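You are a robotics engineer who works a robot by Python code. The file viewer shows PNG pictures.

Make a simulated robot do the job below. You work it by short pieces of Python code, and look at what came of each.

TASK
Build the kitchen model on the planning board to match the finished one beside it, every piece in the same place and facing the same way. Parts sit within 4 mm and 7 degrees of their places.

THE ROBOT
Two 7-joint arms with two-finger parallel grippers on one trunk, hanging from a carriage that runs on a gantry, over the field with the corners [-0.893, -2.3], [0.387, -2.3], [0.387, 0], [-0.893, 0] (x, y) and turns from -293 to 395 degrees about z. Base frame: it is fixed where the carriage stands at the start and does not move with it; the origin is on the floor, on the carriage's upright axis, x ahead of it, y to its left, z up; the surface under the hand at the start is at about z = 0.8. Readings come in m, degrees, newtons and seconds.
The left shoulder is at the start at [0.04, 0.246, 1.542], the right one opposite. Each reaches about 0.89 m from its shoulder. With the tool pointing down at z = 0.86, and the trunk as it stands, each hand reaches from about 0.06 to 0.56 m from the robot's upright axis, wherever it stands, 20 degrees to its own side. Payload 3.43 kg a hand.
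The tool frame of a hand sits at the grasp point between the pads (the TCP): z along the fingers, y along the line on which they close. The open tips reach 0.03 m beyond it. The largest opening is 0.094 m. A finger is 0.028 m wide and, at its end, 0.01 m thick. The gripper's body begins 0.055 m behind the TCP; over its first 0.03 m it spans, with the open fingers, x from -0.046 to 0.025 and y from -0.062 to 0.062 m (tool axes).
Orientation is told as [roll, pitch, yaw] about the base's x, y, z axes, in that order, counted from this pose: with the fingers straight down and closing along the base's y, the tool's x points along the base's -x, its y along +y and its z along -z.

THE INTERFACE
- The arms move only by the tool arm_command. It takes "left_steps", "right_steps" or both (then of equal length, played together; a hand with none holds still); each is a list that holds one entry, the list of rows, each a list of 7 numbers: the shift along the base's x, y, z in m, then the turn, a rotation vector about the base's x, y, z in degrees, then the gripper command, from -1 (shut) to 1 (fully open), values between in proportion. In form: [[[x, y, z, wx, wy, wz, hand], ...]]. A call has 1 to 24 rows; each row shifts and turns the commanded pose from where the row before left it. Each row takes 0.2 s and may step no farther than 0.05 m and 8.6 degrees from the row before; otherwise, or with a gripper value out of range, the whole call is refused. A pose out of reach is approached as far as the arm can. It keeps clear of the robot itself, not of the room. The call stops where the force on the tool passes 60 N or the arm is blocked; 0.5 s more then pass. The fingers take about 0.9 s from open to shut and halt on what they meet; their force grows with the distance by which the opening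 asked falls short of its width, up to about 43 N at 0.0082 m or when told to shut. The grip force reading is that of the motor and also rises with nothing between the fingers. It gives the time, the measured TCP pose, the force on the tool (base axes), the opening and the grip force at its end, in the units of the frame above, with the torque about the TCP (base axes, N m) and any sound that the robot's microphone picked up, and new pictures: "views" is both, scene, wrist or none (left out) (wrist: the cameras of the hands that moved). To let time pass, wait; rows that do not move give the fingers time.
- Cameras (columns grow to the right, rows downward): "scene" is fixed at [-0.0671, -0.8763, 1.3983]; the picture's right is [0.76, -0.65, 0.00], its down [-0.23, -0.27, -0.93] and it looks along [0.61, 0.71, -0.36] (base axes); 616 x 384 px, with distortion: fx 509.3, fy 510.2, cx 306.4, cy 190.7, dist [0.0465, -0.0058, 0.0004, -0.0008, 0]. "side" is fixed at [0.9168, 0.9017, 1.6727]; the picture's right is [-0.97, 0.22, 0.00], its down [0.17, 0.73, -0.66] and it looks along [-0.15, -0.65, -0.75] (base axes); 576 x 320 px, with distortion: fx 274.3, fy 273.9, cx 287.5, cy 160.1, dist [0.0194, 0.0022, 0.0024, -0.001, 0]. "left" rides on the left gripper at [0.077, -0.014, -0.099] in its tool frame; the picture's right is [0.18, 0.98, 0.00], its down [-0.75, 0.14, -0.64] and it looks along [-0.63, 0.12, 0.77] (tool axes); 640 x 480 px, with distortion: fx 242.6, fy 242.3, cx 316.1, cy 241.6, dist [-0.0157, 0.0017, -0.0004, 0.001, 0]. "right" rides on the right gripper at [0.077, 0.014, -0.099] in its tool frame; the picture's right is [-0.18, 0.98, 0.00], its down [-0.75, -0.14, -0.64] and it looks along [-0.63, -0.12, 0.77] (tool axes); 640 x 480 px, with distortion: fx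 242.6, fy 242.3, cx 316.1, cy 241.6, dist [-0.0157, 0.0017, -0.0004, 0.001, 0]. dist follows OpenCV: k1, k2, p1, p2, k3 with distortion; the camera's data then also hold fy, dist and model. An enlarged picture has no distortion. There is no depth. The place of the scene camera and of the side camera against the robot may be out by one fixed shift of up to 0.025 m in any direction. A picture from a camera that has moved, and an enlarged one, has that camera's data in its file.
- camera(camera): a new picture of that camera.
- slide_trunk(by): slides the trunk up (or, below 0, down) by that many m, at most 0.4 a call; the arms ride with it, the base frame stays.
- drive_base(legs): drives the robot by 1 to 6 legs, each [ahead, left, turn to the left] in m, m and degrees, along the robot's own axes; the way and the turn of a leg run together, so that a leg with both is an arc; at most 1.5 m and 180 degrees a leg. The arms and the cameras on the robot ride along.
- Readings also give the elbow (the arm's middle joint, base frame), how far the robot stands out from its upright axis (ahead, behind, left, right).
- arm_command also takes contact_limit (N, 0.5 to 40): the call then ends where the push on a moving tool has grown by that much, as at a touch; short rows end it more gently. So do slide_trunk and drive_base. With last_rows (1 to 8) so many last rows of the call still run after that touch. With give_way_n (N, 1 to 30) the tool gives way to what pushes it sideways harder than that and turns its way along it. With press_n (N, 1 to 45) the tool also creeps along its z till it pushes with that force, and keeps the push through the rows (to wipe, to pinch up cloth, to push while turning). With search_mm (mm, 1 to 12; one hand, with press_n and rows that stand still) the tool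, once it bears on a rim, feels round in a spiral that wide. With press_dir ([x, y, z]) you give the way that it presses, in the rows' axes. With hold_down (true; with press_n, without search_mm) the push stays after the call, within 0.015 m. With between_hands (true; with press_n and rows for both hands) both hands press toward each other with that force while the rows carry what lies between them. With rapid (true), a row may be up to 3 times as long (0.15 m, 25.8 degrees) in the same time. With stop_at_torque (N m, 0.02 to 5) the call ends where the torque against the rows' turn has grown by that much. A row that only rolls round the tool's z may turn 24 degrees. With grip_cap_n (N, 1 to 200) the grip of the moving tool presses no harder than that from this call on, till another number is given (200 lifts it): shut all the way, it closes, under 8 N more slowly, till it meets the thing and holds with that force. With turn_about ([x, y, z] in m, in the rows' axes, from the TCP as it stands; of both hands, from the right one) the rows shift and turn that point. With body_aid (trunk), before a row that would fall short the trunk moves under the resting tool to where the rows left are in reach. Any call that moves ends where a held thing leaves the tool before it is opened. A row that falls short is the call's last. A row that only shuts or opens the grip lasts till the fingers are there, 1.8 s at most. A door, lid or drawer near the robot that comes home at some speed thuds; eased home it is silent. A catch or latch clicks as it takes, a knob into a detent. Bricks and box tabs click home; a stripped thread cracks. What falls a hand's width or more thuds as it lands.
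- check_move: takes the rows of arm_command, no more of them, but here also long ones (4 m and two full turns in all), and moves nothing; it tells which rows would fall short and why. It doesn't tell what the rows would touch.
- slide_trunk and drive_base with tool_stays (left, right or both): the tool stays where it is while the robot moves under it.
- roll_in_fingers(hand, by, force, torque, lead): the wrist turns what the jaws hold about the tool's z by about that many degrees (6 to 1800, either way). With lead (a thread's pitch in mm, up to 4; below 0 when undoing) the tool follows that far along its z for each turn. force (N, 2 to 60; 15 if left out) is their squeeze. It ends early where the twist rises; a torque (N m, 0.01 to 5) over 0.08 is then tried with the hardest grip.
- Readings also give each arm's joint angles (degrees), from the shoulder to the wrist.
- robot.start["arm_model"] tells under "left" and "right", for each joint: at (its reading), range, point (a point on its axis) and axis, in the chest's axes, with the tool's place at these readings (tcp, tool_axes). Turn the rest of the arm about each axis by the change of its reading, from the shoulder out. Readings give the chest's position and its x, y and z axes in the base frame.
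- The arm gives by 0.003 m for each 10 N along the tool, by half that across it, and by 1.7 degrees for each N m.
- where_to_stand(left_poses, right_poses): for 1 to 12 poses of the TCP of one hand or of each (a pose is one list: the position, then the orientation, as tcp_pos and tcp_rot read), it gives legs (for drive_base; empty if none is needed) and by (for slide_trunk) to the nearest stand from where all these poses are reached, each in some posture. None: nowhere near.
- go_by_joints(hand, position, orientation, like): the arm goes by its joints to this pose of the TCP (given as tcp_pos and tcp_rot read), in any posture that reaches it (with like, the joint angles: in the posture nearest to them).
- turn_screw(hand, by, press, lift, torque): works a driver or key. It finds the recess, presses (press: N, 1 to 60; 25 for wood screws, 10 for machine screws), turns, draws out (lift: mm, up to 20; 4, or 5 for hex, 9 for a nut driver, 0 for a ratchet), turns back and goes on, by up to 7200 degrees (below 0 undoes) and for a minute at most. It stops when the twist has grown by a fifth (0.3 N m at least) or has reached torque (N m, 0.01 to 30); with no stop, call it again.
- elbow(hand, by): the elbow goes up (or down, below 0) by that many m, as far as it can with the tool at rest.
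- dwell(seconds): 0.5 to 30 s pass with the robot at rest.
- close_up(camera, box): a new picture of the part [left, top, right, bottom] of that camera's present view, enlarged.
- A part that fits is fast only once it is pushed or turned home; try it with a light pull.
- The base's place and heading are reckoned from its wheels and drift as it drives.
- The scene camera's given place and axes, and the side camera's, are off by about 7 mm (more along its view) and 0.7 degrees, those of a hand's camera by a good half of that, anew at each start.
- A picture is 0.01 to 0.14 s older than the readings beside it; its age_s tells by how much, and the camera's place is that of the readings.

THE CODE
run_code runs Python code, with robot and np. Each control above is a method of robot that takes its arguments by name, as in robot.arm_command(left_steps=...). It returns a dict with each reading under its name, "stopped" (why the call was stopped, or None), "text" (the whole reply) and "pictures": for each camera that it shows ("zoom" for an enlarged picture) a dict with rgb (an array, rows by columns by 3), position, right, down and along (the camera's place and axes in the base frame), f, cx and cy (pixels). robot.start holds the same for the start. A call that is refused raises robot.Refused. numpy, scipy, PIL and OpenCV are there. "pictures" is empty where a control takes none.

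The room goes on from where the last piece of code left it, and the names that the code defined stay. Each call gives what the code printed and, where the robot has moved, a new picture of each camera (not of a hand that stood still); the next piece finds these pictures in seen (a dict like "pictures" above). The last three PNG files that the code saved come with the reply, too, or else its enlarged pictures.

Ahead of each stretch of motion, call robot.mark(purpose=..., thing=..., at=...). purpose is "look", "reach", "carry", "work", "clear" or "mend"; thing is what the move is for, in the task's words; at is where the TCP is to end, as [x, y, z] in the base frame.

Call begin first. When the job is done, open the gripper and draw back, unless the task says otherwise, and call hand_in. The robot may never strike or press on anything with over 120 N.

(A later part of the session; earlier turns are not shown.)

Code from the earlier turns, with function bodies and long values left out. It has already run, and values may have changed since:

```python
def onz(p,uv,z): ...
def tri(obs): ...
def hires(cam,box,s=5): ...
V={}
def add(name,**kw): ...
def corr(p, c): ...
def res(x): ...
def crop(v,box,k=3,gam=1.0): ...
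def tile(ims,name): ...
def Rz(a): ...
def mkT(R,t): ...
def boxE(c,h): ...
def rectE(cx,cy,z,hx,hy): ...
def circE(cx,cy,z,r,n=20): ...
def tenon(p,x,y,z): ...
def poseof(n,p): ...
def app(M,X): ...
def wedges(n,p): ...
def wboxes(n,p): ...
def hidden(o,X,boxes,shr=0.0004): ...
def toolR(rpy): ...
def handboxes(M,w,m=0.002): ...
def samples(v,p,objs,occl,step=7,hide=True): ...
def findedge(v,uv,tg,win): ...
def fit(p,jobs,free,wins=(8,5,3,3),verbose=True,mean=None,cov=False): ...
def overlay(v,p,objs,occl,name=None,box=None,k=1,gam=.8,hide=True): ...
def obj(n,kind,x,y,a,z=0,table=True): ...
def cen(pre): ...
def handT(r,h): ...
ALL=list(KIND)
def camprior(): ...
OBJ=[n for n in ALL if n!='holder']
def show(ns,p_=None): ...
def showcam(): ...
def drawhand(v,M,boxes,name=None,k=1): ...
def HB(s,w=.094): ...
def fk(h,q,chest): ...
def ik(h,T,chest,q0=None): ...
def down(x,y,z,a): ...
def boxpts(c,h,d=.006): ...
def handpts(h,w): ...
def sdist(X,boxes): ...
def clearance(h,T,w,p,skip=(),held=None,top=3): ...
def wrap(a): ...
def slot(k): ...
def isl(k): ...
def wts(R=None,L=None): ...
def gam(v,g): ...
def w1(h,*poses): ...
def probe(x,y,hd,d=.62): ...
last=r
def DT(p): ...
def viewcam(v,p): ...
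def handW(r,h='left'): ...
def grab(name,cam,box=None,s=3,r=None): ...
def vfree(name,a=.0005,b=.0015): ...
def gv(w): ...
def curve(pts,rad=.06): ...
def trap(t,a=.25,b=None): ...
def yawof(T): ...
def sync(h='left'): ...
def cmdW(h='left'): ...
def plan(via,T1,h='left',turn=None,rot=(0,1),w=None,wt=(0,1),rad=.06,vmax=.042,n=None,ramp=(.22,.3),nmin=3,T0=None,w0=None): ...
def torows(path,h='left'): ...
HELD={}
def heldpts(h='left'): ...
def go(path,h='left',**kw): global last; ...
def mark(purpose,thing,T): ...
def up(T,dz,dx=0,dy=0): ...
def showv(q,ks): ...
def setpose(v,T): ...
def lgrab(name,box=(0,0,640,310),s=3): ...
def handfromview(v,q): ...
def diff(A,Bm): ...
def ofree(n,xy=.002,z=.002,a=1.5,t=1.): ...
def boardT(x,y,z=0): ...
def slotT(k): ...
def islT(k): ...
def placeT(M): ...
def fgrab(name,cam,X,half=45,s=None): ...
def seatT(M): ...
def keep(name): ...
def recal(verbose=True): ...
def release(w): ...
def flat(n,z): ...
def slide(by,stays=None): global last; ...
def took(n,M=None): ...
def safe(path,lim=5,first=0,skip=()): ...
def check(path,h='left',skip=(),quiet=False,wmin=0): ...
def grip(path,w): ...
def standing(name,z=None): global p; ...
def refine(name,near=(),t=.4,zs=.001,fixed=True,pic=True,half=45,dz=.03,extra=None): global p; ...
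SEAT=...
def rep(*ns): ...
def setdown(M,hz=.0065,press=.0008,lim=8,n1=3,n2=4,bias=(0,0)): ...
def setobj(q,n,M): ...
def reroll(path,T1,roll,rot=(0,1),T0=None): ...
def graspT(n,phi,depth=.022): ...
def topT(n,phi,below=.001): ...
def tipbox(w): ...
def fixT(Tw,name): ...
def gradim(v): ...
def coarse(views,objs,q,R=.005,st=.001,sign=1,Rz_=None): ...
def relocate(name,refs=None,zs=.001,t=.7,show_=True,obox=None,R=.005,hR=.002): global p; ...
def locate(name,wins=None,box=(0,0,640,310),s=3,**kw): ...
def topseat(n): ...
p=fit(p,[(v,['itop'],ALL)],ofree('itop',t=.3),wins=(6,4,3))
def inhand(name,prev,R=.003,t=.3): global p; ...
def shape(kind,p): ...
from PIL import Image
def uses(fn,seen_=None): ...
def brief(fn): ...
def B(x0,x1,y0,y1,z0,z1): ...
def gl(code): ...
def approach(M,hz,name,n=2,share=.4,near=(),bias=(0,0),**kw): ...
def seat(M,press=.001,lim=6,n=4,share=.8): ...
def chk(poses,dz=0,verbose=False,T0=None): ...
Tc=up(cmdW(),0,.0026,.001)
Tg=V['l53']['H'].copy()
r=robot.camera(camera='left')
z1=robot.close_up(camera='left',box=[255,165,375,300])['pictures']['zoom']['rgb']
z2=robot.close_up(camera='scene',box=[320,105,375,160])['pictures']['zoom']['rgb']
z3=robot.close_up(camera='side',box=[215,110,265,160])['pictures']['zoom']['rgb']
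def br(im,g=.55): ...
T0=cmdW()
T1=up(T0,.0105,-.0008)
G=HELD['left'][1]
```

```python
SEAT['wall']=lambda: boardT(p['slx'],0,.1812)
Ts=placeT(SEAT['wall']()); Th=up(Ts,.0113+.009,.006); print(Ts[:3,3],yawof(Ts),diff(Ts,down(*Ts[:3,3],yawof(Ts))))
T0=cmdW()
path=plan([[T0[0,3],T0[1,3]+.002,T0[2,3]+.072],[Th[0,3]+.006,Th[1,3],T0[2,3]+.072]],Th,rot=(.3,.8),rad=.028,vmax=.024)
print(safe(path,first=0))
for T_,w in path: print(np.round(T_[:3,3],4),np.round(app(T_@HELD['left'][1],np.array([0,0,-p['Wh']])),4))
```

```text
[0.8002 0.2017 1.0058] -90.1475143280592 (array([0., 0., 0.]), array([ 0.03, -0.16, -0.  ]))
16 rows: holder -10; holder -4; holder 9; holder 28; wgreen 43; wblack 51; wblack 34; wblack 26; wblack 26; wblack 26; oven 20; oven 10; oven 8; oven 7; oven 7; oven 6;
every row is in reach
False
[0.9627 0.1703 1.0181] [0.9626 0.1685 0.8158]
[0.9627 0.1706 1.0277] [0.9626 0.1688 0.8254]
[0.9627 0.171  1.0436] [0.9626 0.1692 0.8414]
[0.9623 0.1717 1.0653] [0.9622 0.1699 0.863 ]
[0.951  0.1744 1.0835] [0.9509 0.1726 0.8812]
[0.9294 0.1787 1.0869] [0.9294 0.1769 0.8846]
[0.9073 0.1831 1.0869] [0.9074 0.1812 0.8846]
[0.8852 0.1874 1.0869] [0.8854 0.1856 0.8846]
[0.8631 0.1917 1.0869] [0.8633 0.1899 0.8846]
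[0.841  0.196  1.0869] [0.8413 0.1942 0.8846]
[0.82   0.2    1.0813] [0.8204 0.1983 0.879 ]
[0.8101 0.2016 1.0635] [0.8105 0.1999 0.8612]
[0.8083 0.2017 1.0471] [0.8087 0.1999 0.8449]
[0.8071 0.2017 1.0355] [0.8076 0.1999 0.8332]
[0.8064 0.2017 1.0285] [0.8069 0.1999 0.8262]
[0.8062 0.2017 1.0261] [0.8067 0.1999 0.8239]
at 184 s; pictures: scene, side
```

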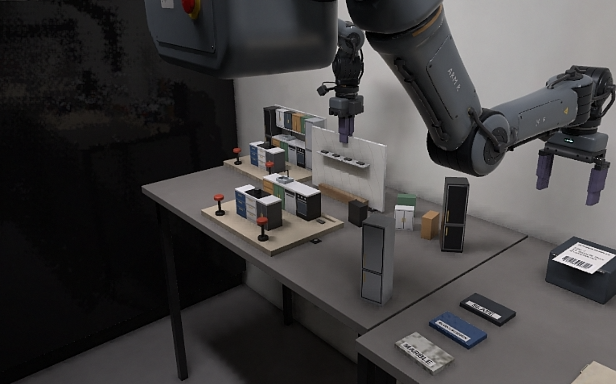

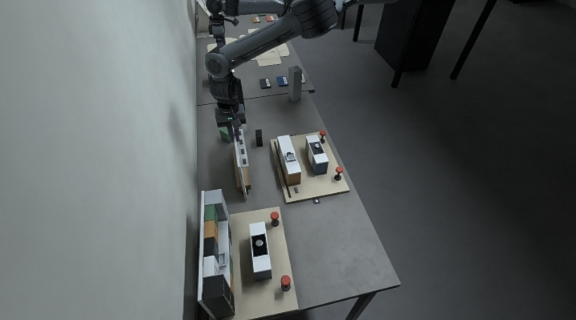

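```python
Th=up(Ts,.0113+.010,.008)
path=plan([[T0[0,3],T0[1,3]+.002,T0[2,3]+.070],[Th[0,3]+.005,Th[1,3],T0[2,3]+.070]],Th,rot=(.3,.8),rad=.028,vmax=.024)
if safe(path,first=2):
    mark('carry','wall panel',Ts); go(path); locate('l56'); refine('l56',['ltop'],dz=-.10,half=80,t=1); rep('wall','ltop')
    def wallends():
        Mb=np.linalg.inv(boardT(p['slx'],0,0))@poseof('wall',p)
        for nm_,q in (('bottom +y',[0,p['Wl']/2,-p['Wh']]),('bottom -y',[0,-p['Wl']/2,-p['Wh']]),('top',[0,0,0])): print(nm_,np.round(1000*(app(Mb,np.array(q))-[0,q[1],0]),2))
    wallends(); print(HELD['left'][1][:3]); print(last['text'][:250])
```

```text
15 rows: holder -10; holder -3; holder 11; holder 32; wgreen 47; wblack 43; wblack 27; wblack 24; wblack 24; wblack 25; oven 13; oven 10; oven 9; oven 9; oven 8;
every row is in reach
t: 185.9
left_tcp_pos: [0.9149, 0.1827, 1.0846]
left_tcp_rot: [0.1, 0.1, -90.1]
left_ft_force: [-0.3, -0.3, -0.4]
left_ft_torque: [-0.01, 0.0, 0.0]
left_grip_width: 0.0005
left_grip_force: 33.0
left_joint angles: [91.0, 60.1, -110.2, 84.8, -70.7, 2.1, 31.6]
left_elbow: [0.666, 0.2907, 1.4411]
right_tcp_pos: [0.9596, -0.4663, 1.0321]
right_tcp_rot: [0.1, 0.0, -6.8]
right_ft_force: [0.3, -0.1, -0.2]
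right_ft_torque: [0.01, 0.01, -0.01]
right_grip_width: 0.0942
right_grip_force: 0.1
right_joint angles: [34.0, -3.2, -3.1, 66.0, -5.2, -100.2, 9.6]
right_elbow: [0.5966, -0.4606, 1.1901]
left joints allow a turn about the tool's z of: [210.0, -140.0]
trunk travel left (down, up): [-0.605, 0.176]
robot x, y, heading: [0.3747, -0.2035, -6.8]
stands out: [0.66, 0.094, 0.598, 0.307]
chest position: [0.3712, -0.2029, 1.4515]
chest axes: [[0.9929, -0.1187, -0.0003], [0.1187, 0.9929, 0.0001], [0.0003, -0.0001, 1.0]]
stops so far: 1
stopped in row 8 (left hand): the held thing left the tool; the commanded pose is now the measured one
t 185.9 tcp [0.9149, 0.1827, 1.0846] [0.1, 0.1, -90.1] err mm [0. 0. 0.] [0. 0. 0.] F [-0.3, -0.3, -0.4] w 0.0005 33.0 q [91.0, 60.1, -110.2, 84.8, -70.7, 2.1, 31.6] chest z 1.4515 []
fit n=1274 med|r|=0.54 px
hand - command [-0.45 -2.65 -1.75] [-0.05 -0.02  0.07]
fit n=48 med|r|=0.88 px
held - expected [-0.46 -1.8   0.95] [-0.11  0.09  0.01]
fit n=1702 med|r|=0.49 px
hand - command [-0.41 -2.54 -1.85] [-0.08 -0.01  0.08]
wall - seat [114.09 -23.25  78.6 ] [ 0.34  0.27 -0.02]
ltop - seat [-0.96  0.29  0.11] [ 0.01 -0.2   0.37]
bottom +y [113.3  -21.67  68.21]
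bottom -y [113.21 -21.66  66.41]
top [114.18 -22.79 259.8 ]
[[ 0.0008  1.     -0.0054 -0.0037]
 [ 1.     -0.0007  0.0067  0.0001]
 [ 0.0067 -0.0055 -1.      0.0086]]
t: 185.9
left_tcp_pos: [0.9149, 0.1827, 1.0846]
left_tcp_rot: [0.1, 0.1, -90.1]
left_ft_force: [-0.3, -0.3, -0.4]
left_ft_torque: [-0.01, 0.0, 0.0]
left_grip_width: 0.0005
left_grip_force: 33.0
left_joint angles: [91.0, 60.1, -110.2, 84.8, -70.7, 2.1
at 186 s; pictures: scene, left, side, a.png
```

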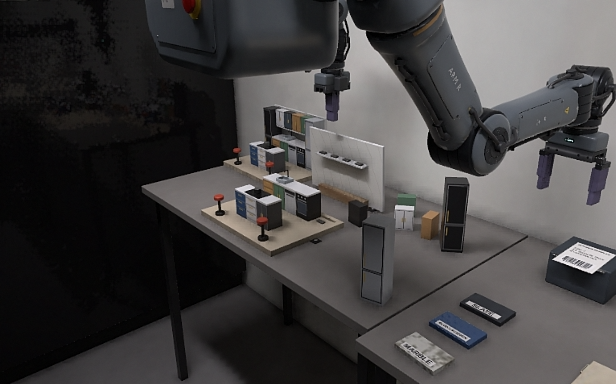

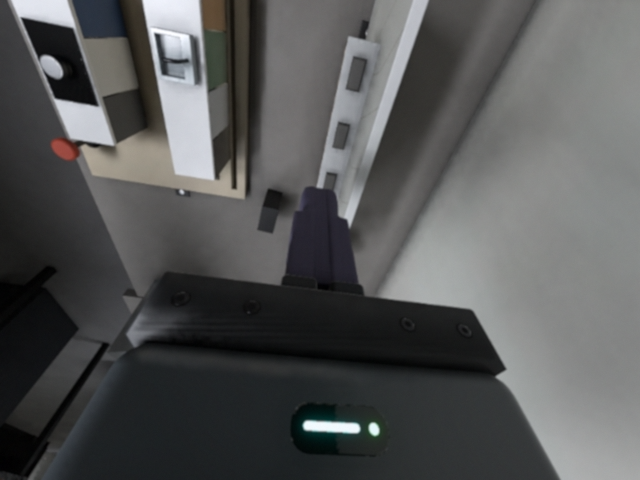

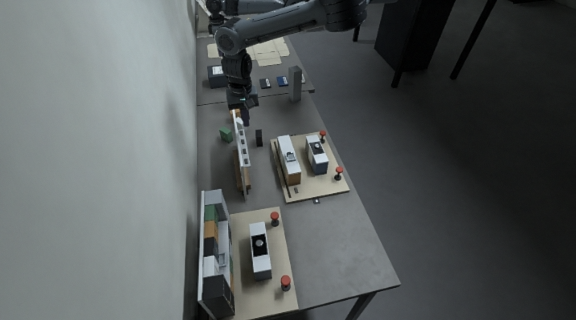

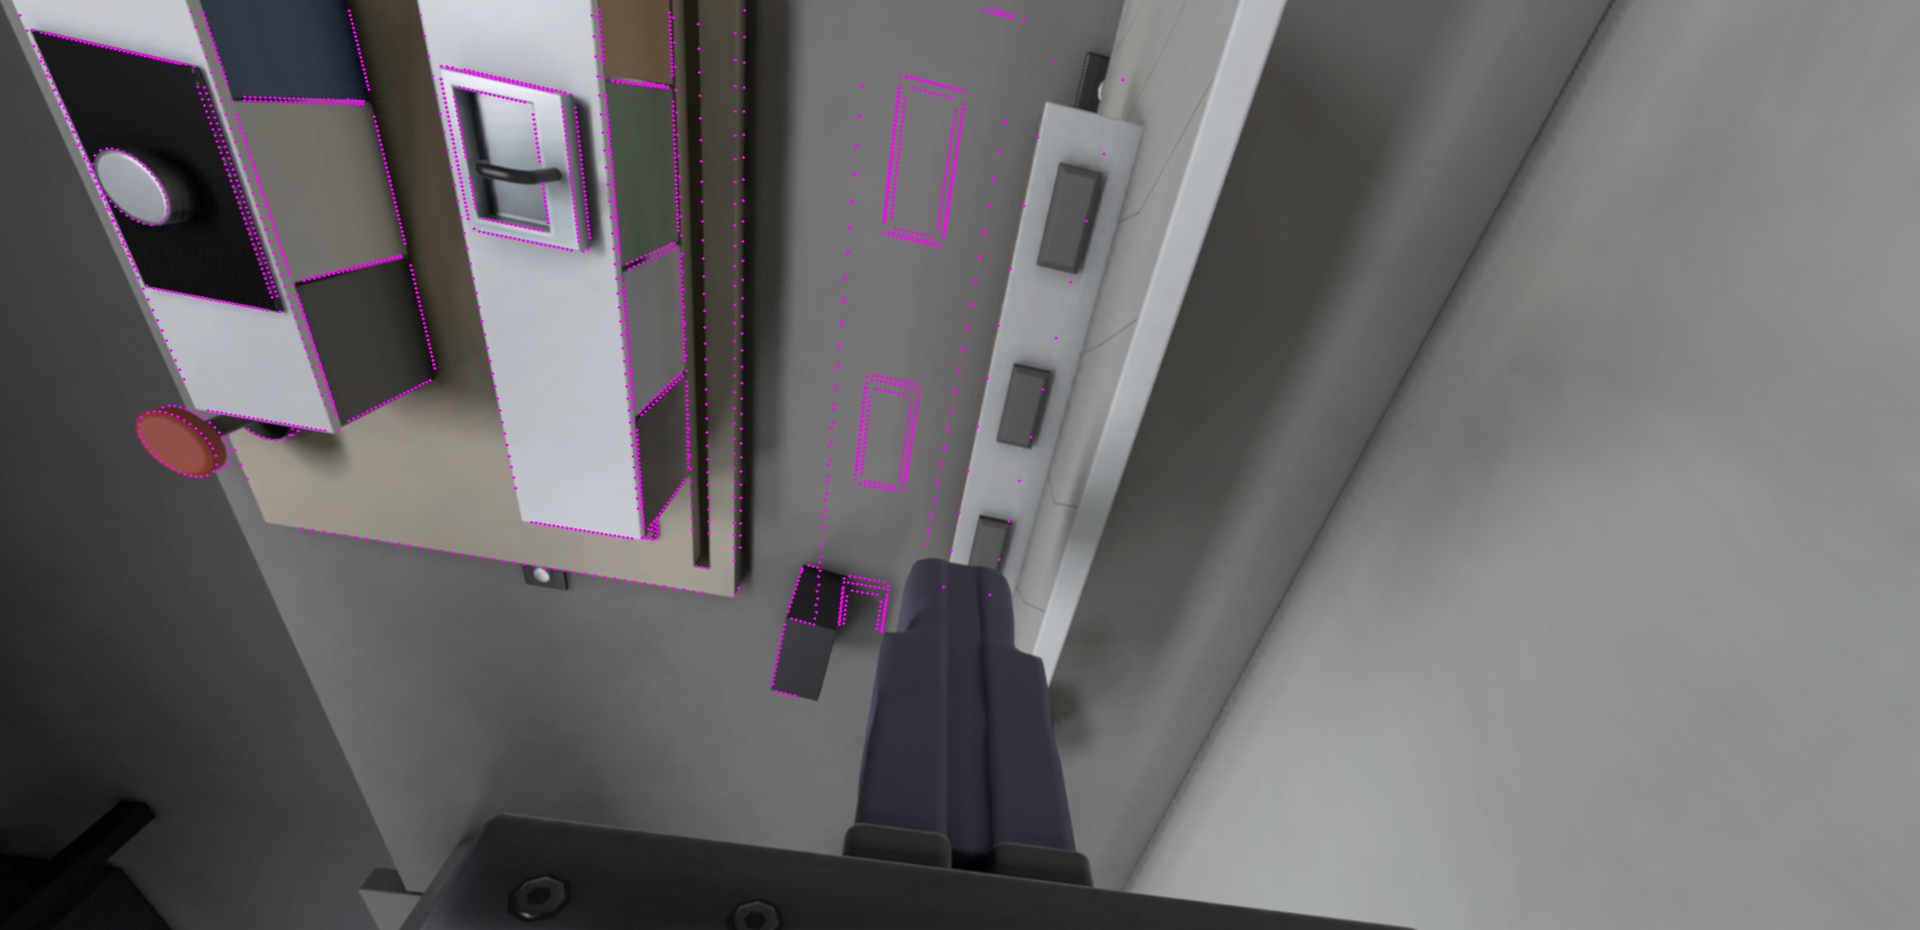

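```python
HELD.pop('left',None)
for k_,v_ in dict(x=.9554,y=.1692,z=1.0024,a=-.3,rx=0.,ry=-1.74).items(): p['wall.'+k_]=v_
refine('l56',['wall'],dz=-.09,half=80,extra=ofree('wall',xy=.003,z=.002,a=.5,t=1))
print({k:round(p['wall.'+k],4) for k in ('x','y','z','a','rx','ry')})
z2=robot.close_up(camera='scene',box=[305,165,395,225])['pictures']['zoom']['rgb']
z3=robot.close_up(camera='side',box=[220,150,275,205])['pictures']['zoom']['rgb']
Image.fromarray(br(z2,.8)).resize((z2.shape[1]*2,z2.shape[0]*2),Image.LANCZOS).save('a.png')
Image.fromarray(br(z3,.6)).resize((z3.shape[1]*2,z3.shape[0]*2),Image.LANCZOS).save('b.png')
Image.fromarray(overlay(V['l56'],p,OBJ,ALL,k=.7)[:1000]).save('c.png')
```

```text
fit n=2489 med|r|=0.41 px
hand - command [-0.47 -2.52 -1.82] [-0.08 -0.02  0.08]
{'x': 0.9521, 'y': 0.1692, 'z': 1.0022, 'a': -0.2549, 'rx': -0.0033, 'ry': -2.7964}
at 186 s; pictures: a.png, b.png, c.png
```

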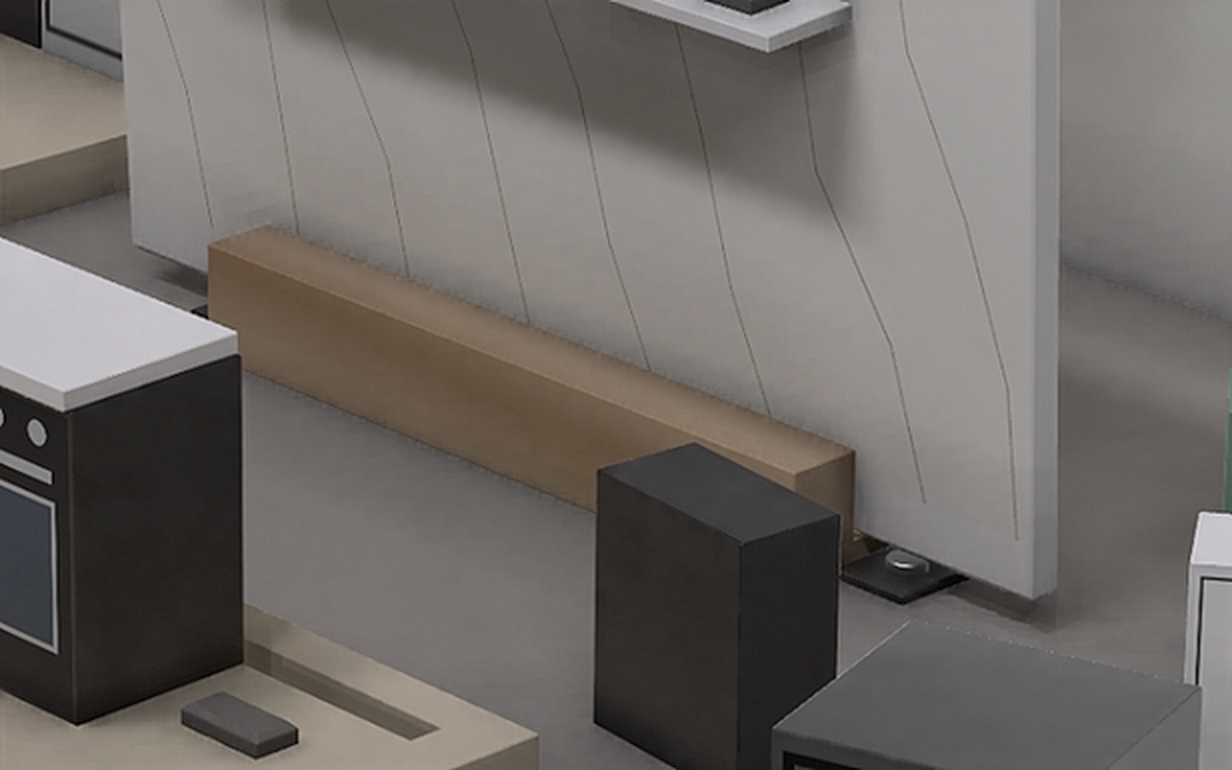

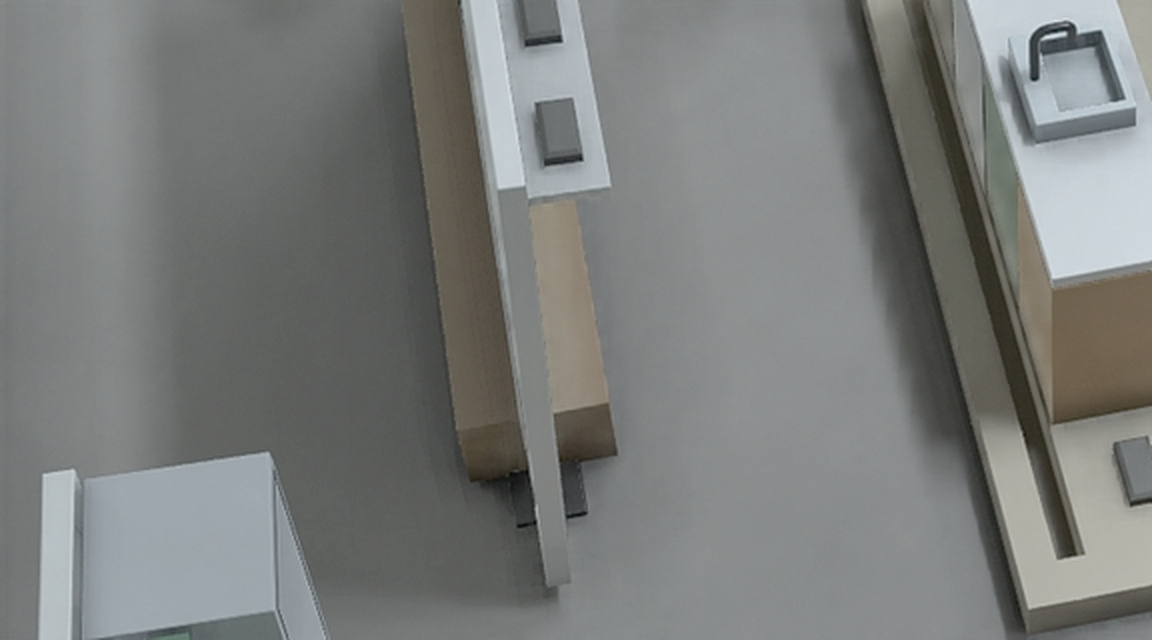

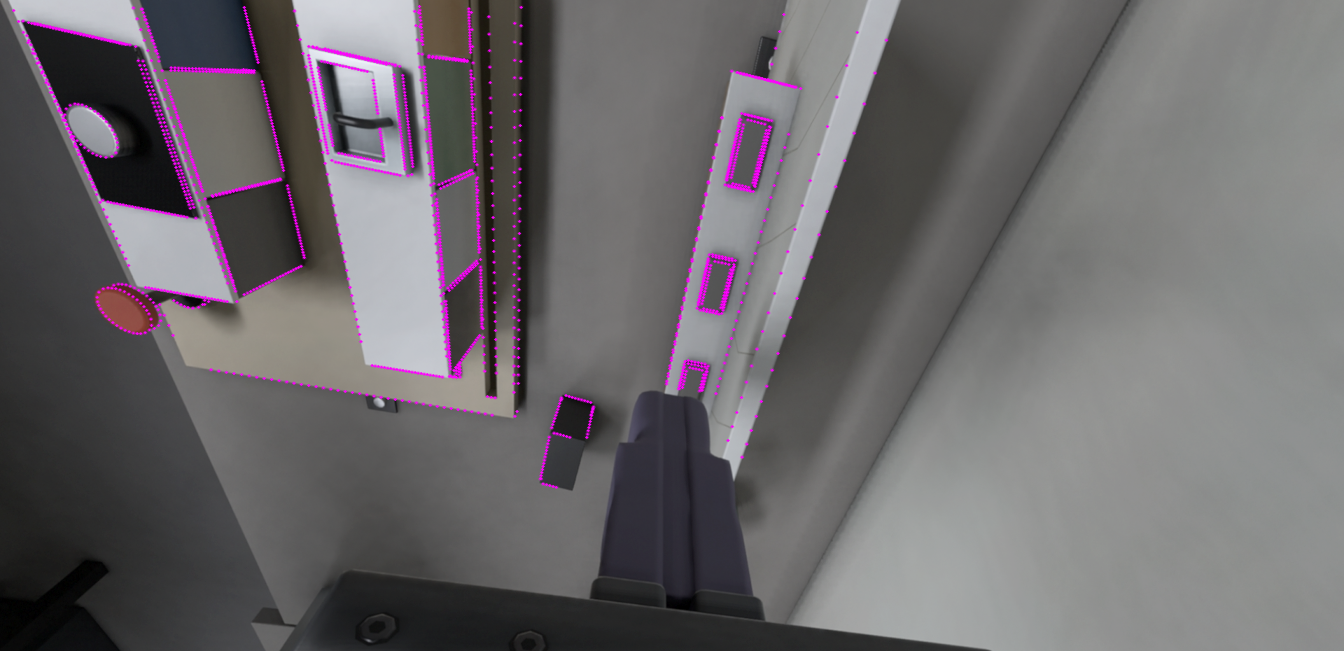

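```python
T0=cmdW(); Tg=down(.9622,.1700,1.0130,-90.3)
path=plan([[Tg[0,3]-.002,Tg[1,3],1.072]],Tg,w0=0.,w=.042,wt=(0,.3),rad=.035,vmax=.024,n=8)
if safe(path,first=0,lim=5):
    mark('mend','wall panel',Tg); go(path)
    locate('l57'); refine('l57',['wall'],dz=-.03,half=70,extra=ofree('wall',xy=.002,z=.001,a=.5,t=1))
    print({k:round(p['wall.'+k],4) for k in ('x','y','z','a','rx','ry')}); print(V['l57']['H'][:3,3],yawof(V['l57']['H']))
```

```text
8 rows: wall 53; wall 48; wall 41; wall 30; wall 14; wall 7; wall 7; wall 7;
every row is in reach
t 187.7 tcp [0.961, 0.1711, 1.0127] [0.1, 0.1, -90.1] err mm [-1.1  1.1  0.3] [ 0.1  -0.1  -0.07] F [0.7, 0.2, -0.5] w 0.0417 0.1 q [81.6, 47.8, -110.8, 65.2, -63.0, 5.6, 26.5] chest z 1.4515 []
fit n=1265 med|r|=0.57 px
hand - command [-3.07 -0.88 -1.9 ] [0.02 0.   0.03]
fit n=1918 med|r|=0.43 px
hand - command [-3.08 -0.82 -1.85] [ 0.   -0.01  0.03]
{'x': 0.952, 'y': 0.1693, 'z': 1.0023, 'a': -0.2648, 'rx': 0.007, 'ry': -2.8977}
[0.9591 0.1692 1.0111] -90.26729440548591
at 188 s; pictures: scene, left, side, a.png
```

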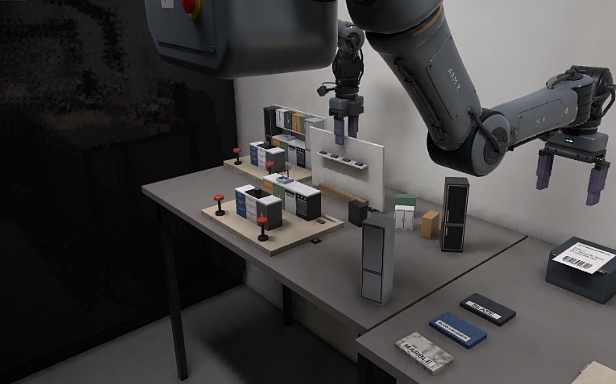

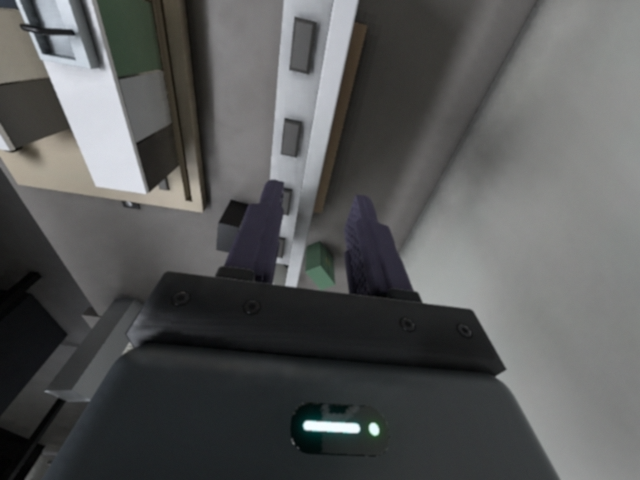

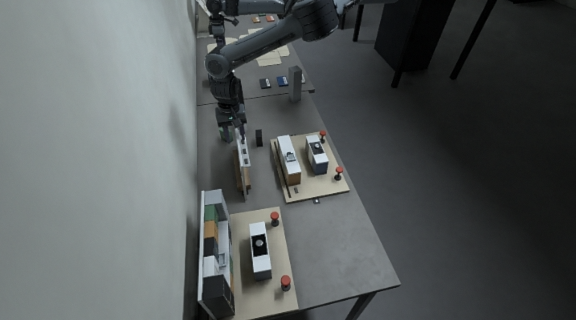

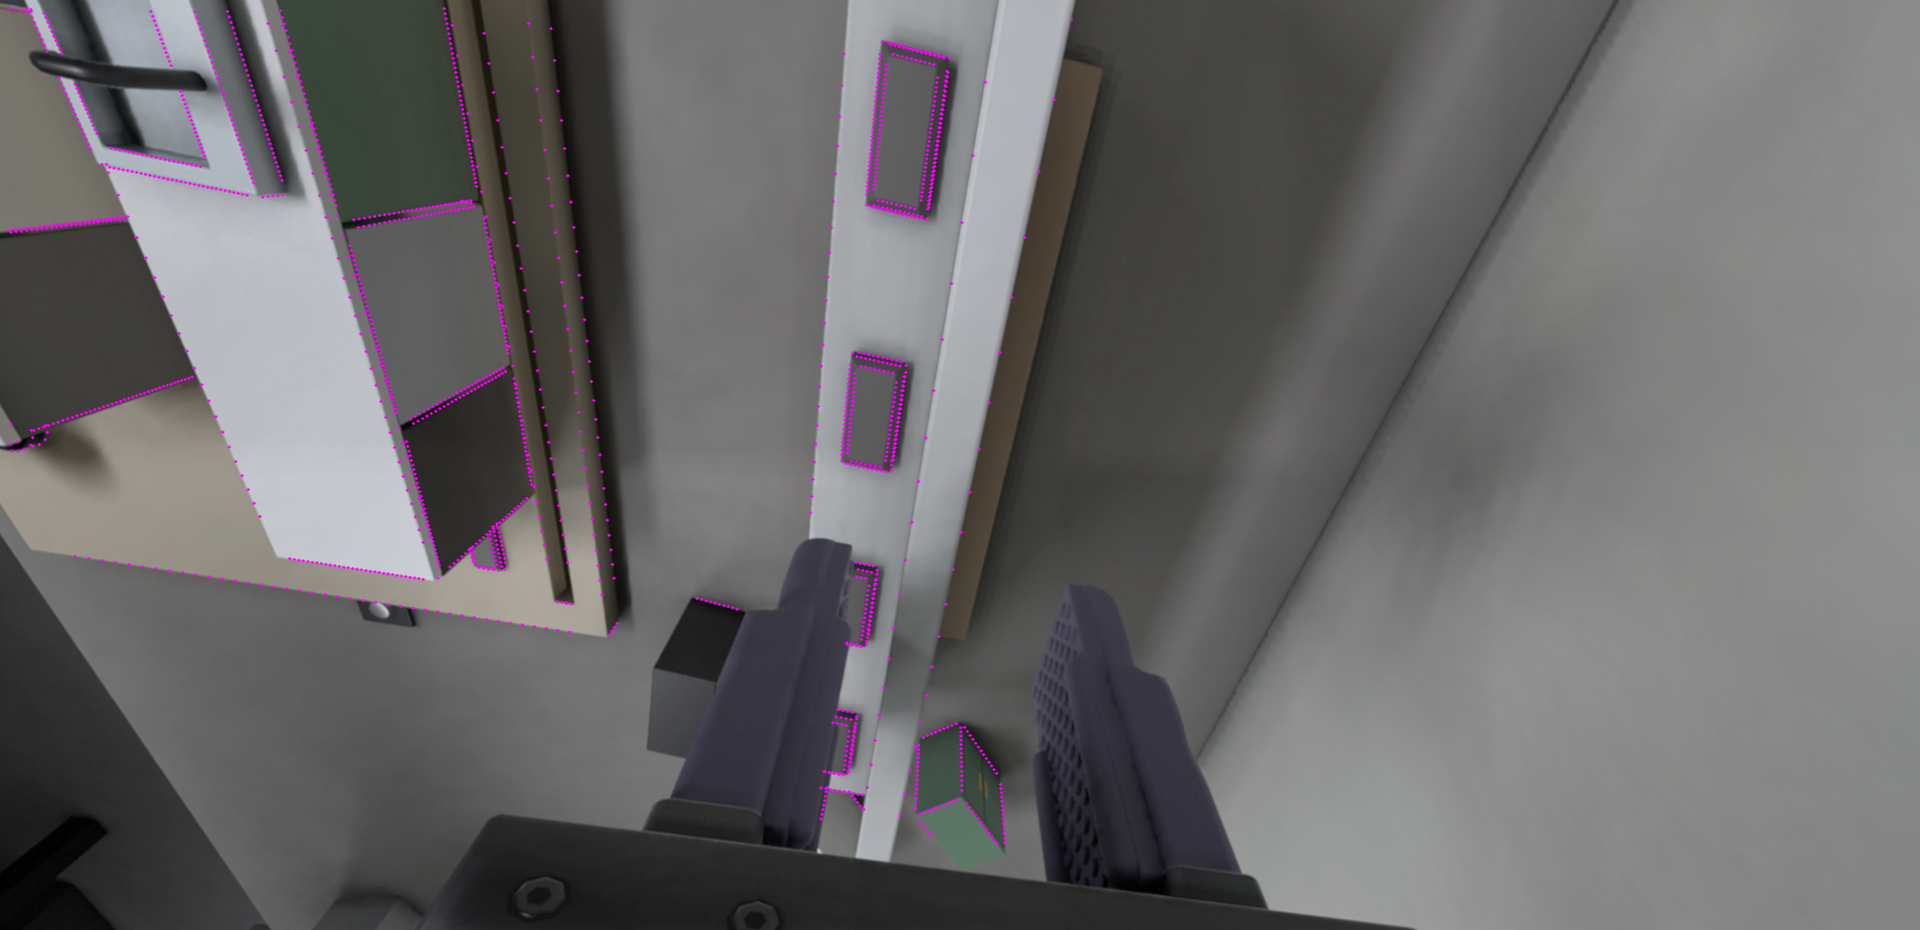

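```python
Tc=up(cmdW(),-.0005,.001,0)
go(grip(plan([],Tc,n=2,w=.03),0.)); print(last['text'][:260])
Tg=V['l57']['H'].copy(); Tg[:3,3]+=[.0015,0,0]
p['wall.x']=.9612; p['wall.ry']=0.; took('wall')
mark('carry','wall panel',Ts)
T1=up(cmdW(),.007)
go(plan([],T1,n=3)+[(T1,0.)]*2,contact_limit=25); print(last['text'][:260])
locate('l58'); refine('l58',[],dz=-.06,half=70,t=1,zs=.004)
print({k:round(p['wall.'+k],4) for k in ('x','y','z','a','rx','ry')}); print(HELD['left'][1][:3])
```

```text
t 189.3 tcp [0.9615, 0.1682, 1.0106] [0.1, 0.1, -90.1] err mm [-1.6 -1.8 -1.3] [ 0.1  -0.1  -0.07] F [1.3, -0.7, -0.4] w 0.0075 43.4 q [81.5, 47.5, -110.7, 64.9, -62.9, 5.7, 26.5] chest z 1.4515 []
t: 189.3
left_tcp_pos: [0.9615, 0.1682, 1.0106]
left_tcp_rot: [0.1, 0.1, -90.1]
left_ft_force: [1.3, -0.7, -0.4]
left_mean force: [0.47, -0.62, -0.23]
left_ft_torque: [0.01, -0.03, -0.03]
left_grip_width: 0.0075
left_grip_force: 43.4
left_joint angles: [81.5, 
t 190.5 tcp [0.9621, 0.168, 1.017] [0.0, 0.1, -90.1] err mm [-1.  -2.  -1.9] [ 0.1  -0.   -0.07] F [-0.2, -0.2, -2.7] w 0.0075 43.5 q [82.1, 47.6, -110.5, 65.2, -63.7, 5.7, 26.5] chest z 1.4515 []
t: 190.5
left_tcp_pos: [0.9621, 0.168, 1.017]
left_tcp_rot: [0.0, 0.1, -90.1]
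left_ft_force: [-0.2, -0.2, -2.7]
left_mean force: [-0.38, 0.06, -2.69]
left_ft_torque: [-0.02, -0.01, 0.0]
left_grip_width: 0.0075
left_grip_force: 43.5
left_joint angles: [82.1, 47
fit n=854 med|r|=0.51 px
hand - command [-2.14 -2.1  -3.5 ] [-0.01  0.05  0.06]
fit n=440 med|r|=0.58 px
held - expected [0.21 1.12 0.09] [-0.16  0.27 -0.12]
fit n=2018 med|r|=0.46 px
hand - command [-2.02 -2.2  -3.47] [0.01 0.07 0.03]
{'x': 0.9616, 'y': 0.1691, 'z': 1.0082, 'a': -0.3619, 'rx': -0.0158, 'ry': 0.0143}
[[-0.0017  1.      0.0004  0.0014]
 [ 1.      0.0017 -0.0009  0.0004]
 [-0.0009  0.0004 -1.      0.0078]]
at 191 s; pictures: scene, left, side, a.png
```

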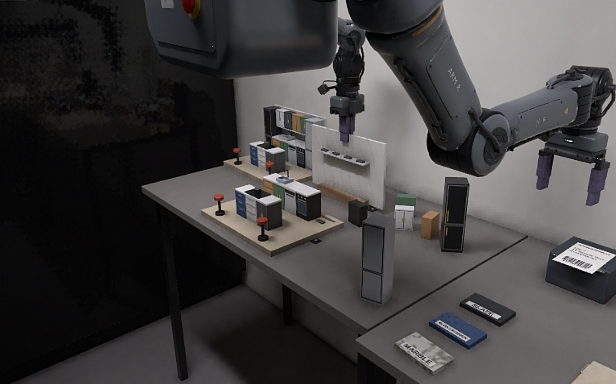

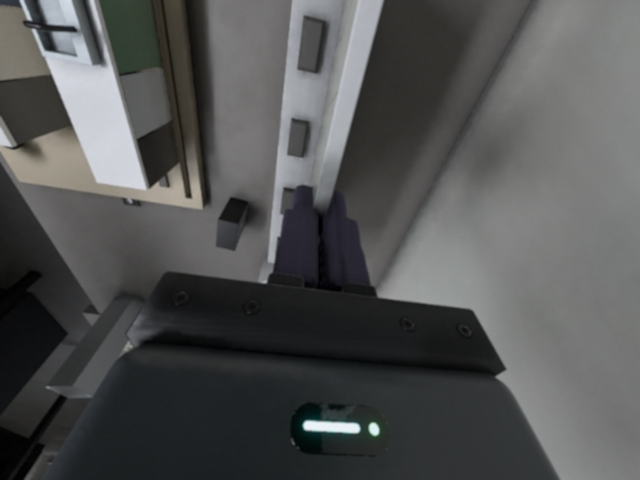

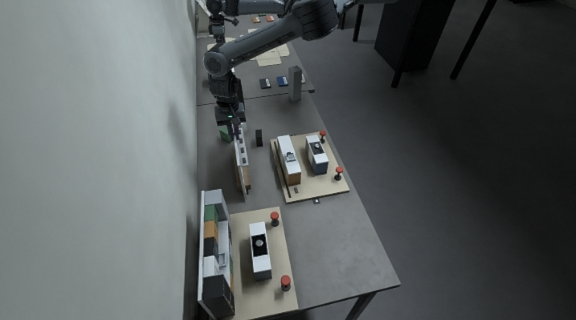

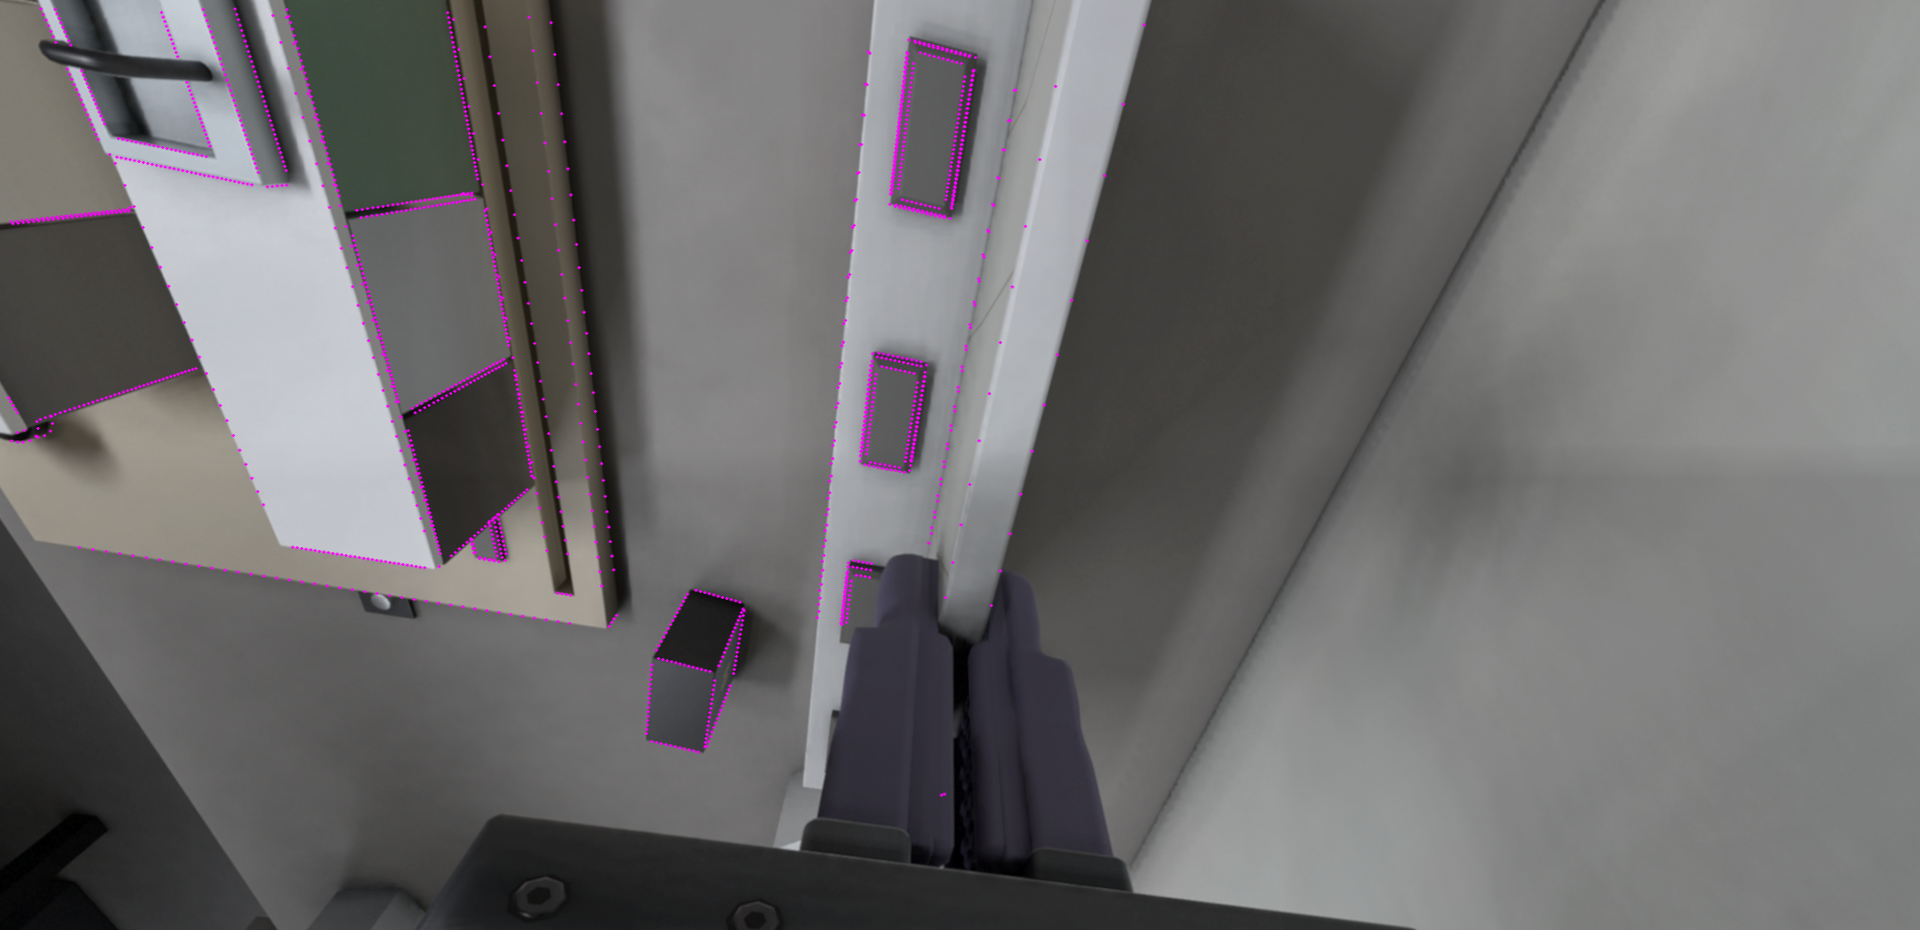

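```python
T1=up(cmdW(),.030)
go(plan([],T1,n=6,ramp=(.01,.01)),contact_limit=8); print(last['text'][:260])
locate('l59'); refine('l59',[],dz=-.06,half=70,t=1,zs=.004)
print({k:round(p['wall.'+k],4) for k in ('x','y','z','a','rx','ry')}); print(HELD['left'][1][:3])
```

```text
t 192.2 tcp [0.9628, 0.1677, 1.0485] [0.1, 0.1, -90.1] err mm [-0.3 -2.3 -0.4] [ 0.1  -0.1  -0.07] F [0.1, 0.6, -2.8] w 0.0075 43.1 q [86.7, 49.4, -111.7, 68.8, -66.5, 6.4, 27.8] chest z 1.4516 []
t: 192.2
left_tcp_pos: [0.9628, 0.1677, 1.0485]
left_tcp_rot: [0.1, 0.1, -90.1]
left_ft_force: [0.1, 0.6, -2.8]
left_ft_torque: [-0.01, 0.02, 0.0]
left_grip_width: 0.0075
left_grip_force: 43.1
left_joint angles: [86.7, 49.4, -111.7, 68.8, -66.5, 6.4, 27.8]
lef
fit n=960 med|r|=0.50 px
hand - command [-1.1  -2.09 -1.74] [-0.   -0.    0.04]
fit n=451 med|r|=0.63 px
held - expected [ 0.09 -0.08  0.29] [ 0.12  0.11 -0.02]
fit n=2154 med|r|=0.47 px
hand - command [-1.03 -2.17 -1.73] [0.01 0.01 0.03]
{'x': 0.9627, 'y': 0.1692, 'z': 1.04, 'a': -0.3945, 'rx': -0.0089, 'ry': 0.013}
[[-0.0021  1.      0.0003  0.0014]
 [ 1.      0.0021  0.      0.0005]
 [ 0.      0.0003 -1.      0.0078]]
at 192 s; pictures: scene, left, side, a.png
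```

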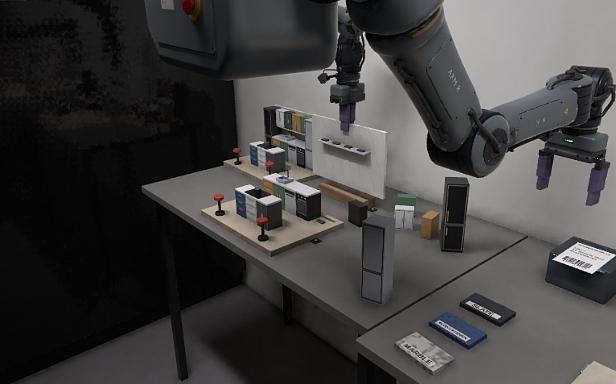

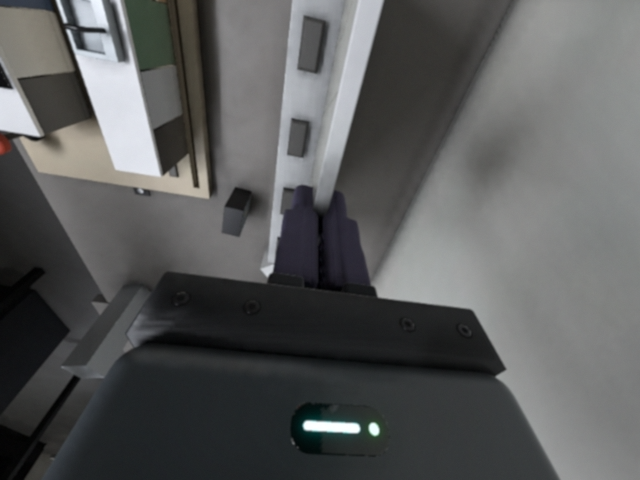

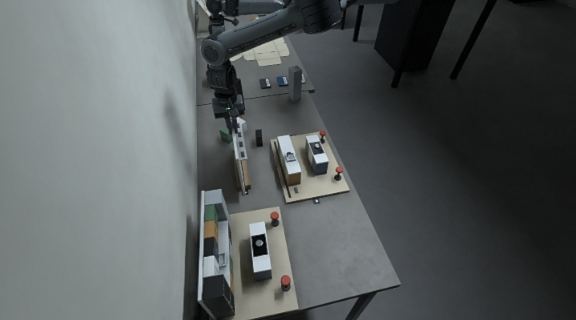

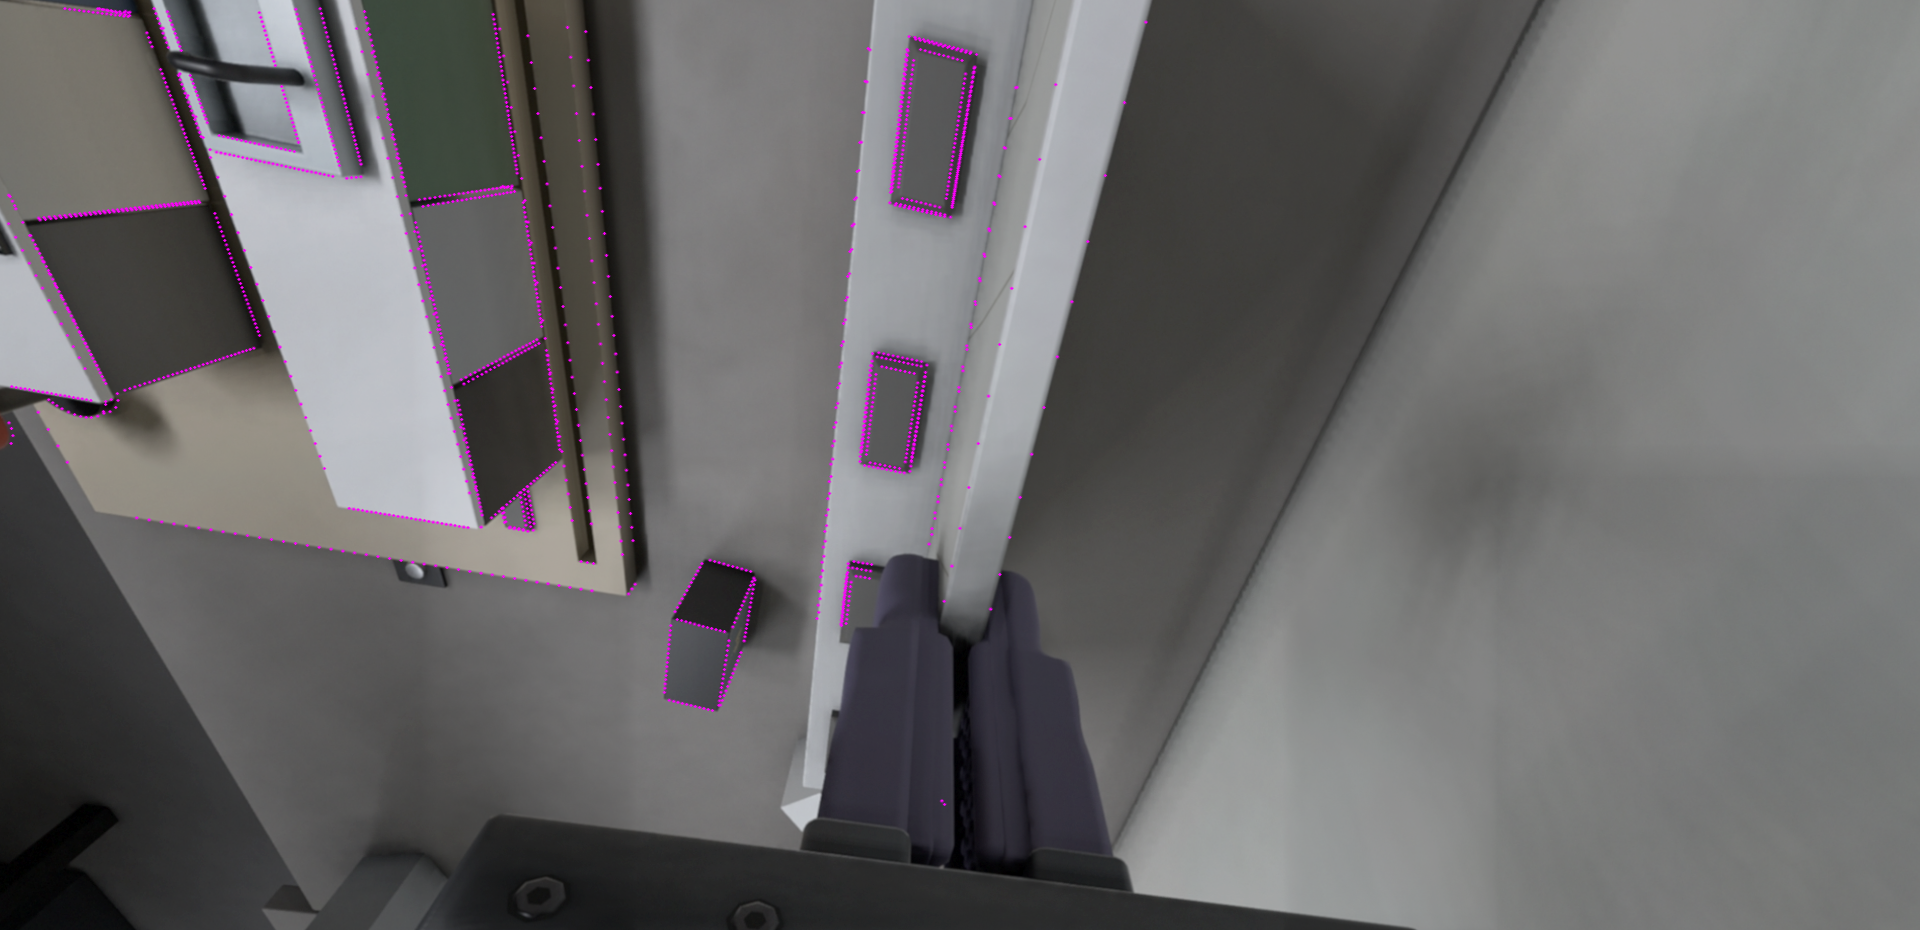

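```python
Ts=placeT(SEAT['wall']()); T0=cmdW(); Th=up(Ts,.0113+.010,.008)
path=plan([[.93,T0[1,3]+.014,T0[2,3]+.026],[Th[0,3]+.006,Th[1,3]+.002,T0[2,3]+.026]],Th,rot=(.2,.8),rad=.03,vmax=.017,ramp=(.25,.35))
if safe(path,first=0,lim=6):
    go(path); locate('l60'); refine('l60',['ltop'],dz=-.10,half=80,t=1); rep('wall','ltop')
    wallends(); print(HELD['left'][1][:3]); print(last['text'][:250])
```

```text
17 rows: holder 26; holder 28; holder 32; holder 39; wblack 41; wblack 28; wblack 18; wblack 17; wblack 17; wblack 17; wblack 22; oven 15; oven 11; oven 10; oven 9; oven 9; oven 8;
every row is in reach
t 195.8 tcp [0.8069, 0.1964, 1.0261] [0.1, 0.1, -90.1] err mm [-1.  -1.4  1.5] [ 0.08 -0.1  -0.26] F [-0.7, 0.3, -2.8] w 0.0075 42.6 q [83.8, 73.6, -112.4, 102.9, -62.6, -7.9, 34.3] chest z 1.452 []
fit n=827 med|r|=0.88 px
hand - command [-1.96 -2.05  0.15] [ 0.04 -0.   -0.13]
fit n=457 med|r|=0.60 px
held - expected [ 0.03 -0.09  0.01] [ 0.1   0.1  -0.07]
fit n=2083 med|r|=0.47 px
hand - command [-1.95 -2.11  0.15] [ 0.03 -0.01 -0.17]
wall - seat [ 5.99 -2.16 21.29] [ 0.06 -0.03 -0.22]
ltop - seat [-0.97  0.3   0.03] [ 0.01 -0.2   0.31]
bottom +y [ 6.7  -1.95 10.14]
bottom -y [ 5.53 -1.95  9.83]
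top [  6.    -2.14 202.49]
[[-0.003   1.     -0.0002  0.0013]
 [ 1.      0.003  -0.0004  0.0004]
 [-0.0004 -0.0002 -1.      0.0079]]
t: 195.8
left_tcp_pos: [0.8069, 0.1964, 1.0261]
left_tcp_rot: [0.1, 0.1, -90.1]
left_ft_force: [-0.7, 0.3, -2.8]
left_ft_torque: [0.01, 0.0, 0.0]
left_grip_width: 0.0075
left_grip_force: 42.6
left_joint angles: [83.8, 73.6, -112.4, 102.9, -62.6, -7.9
at 196 s; pictures: scene, left, side, a.png
```

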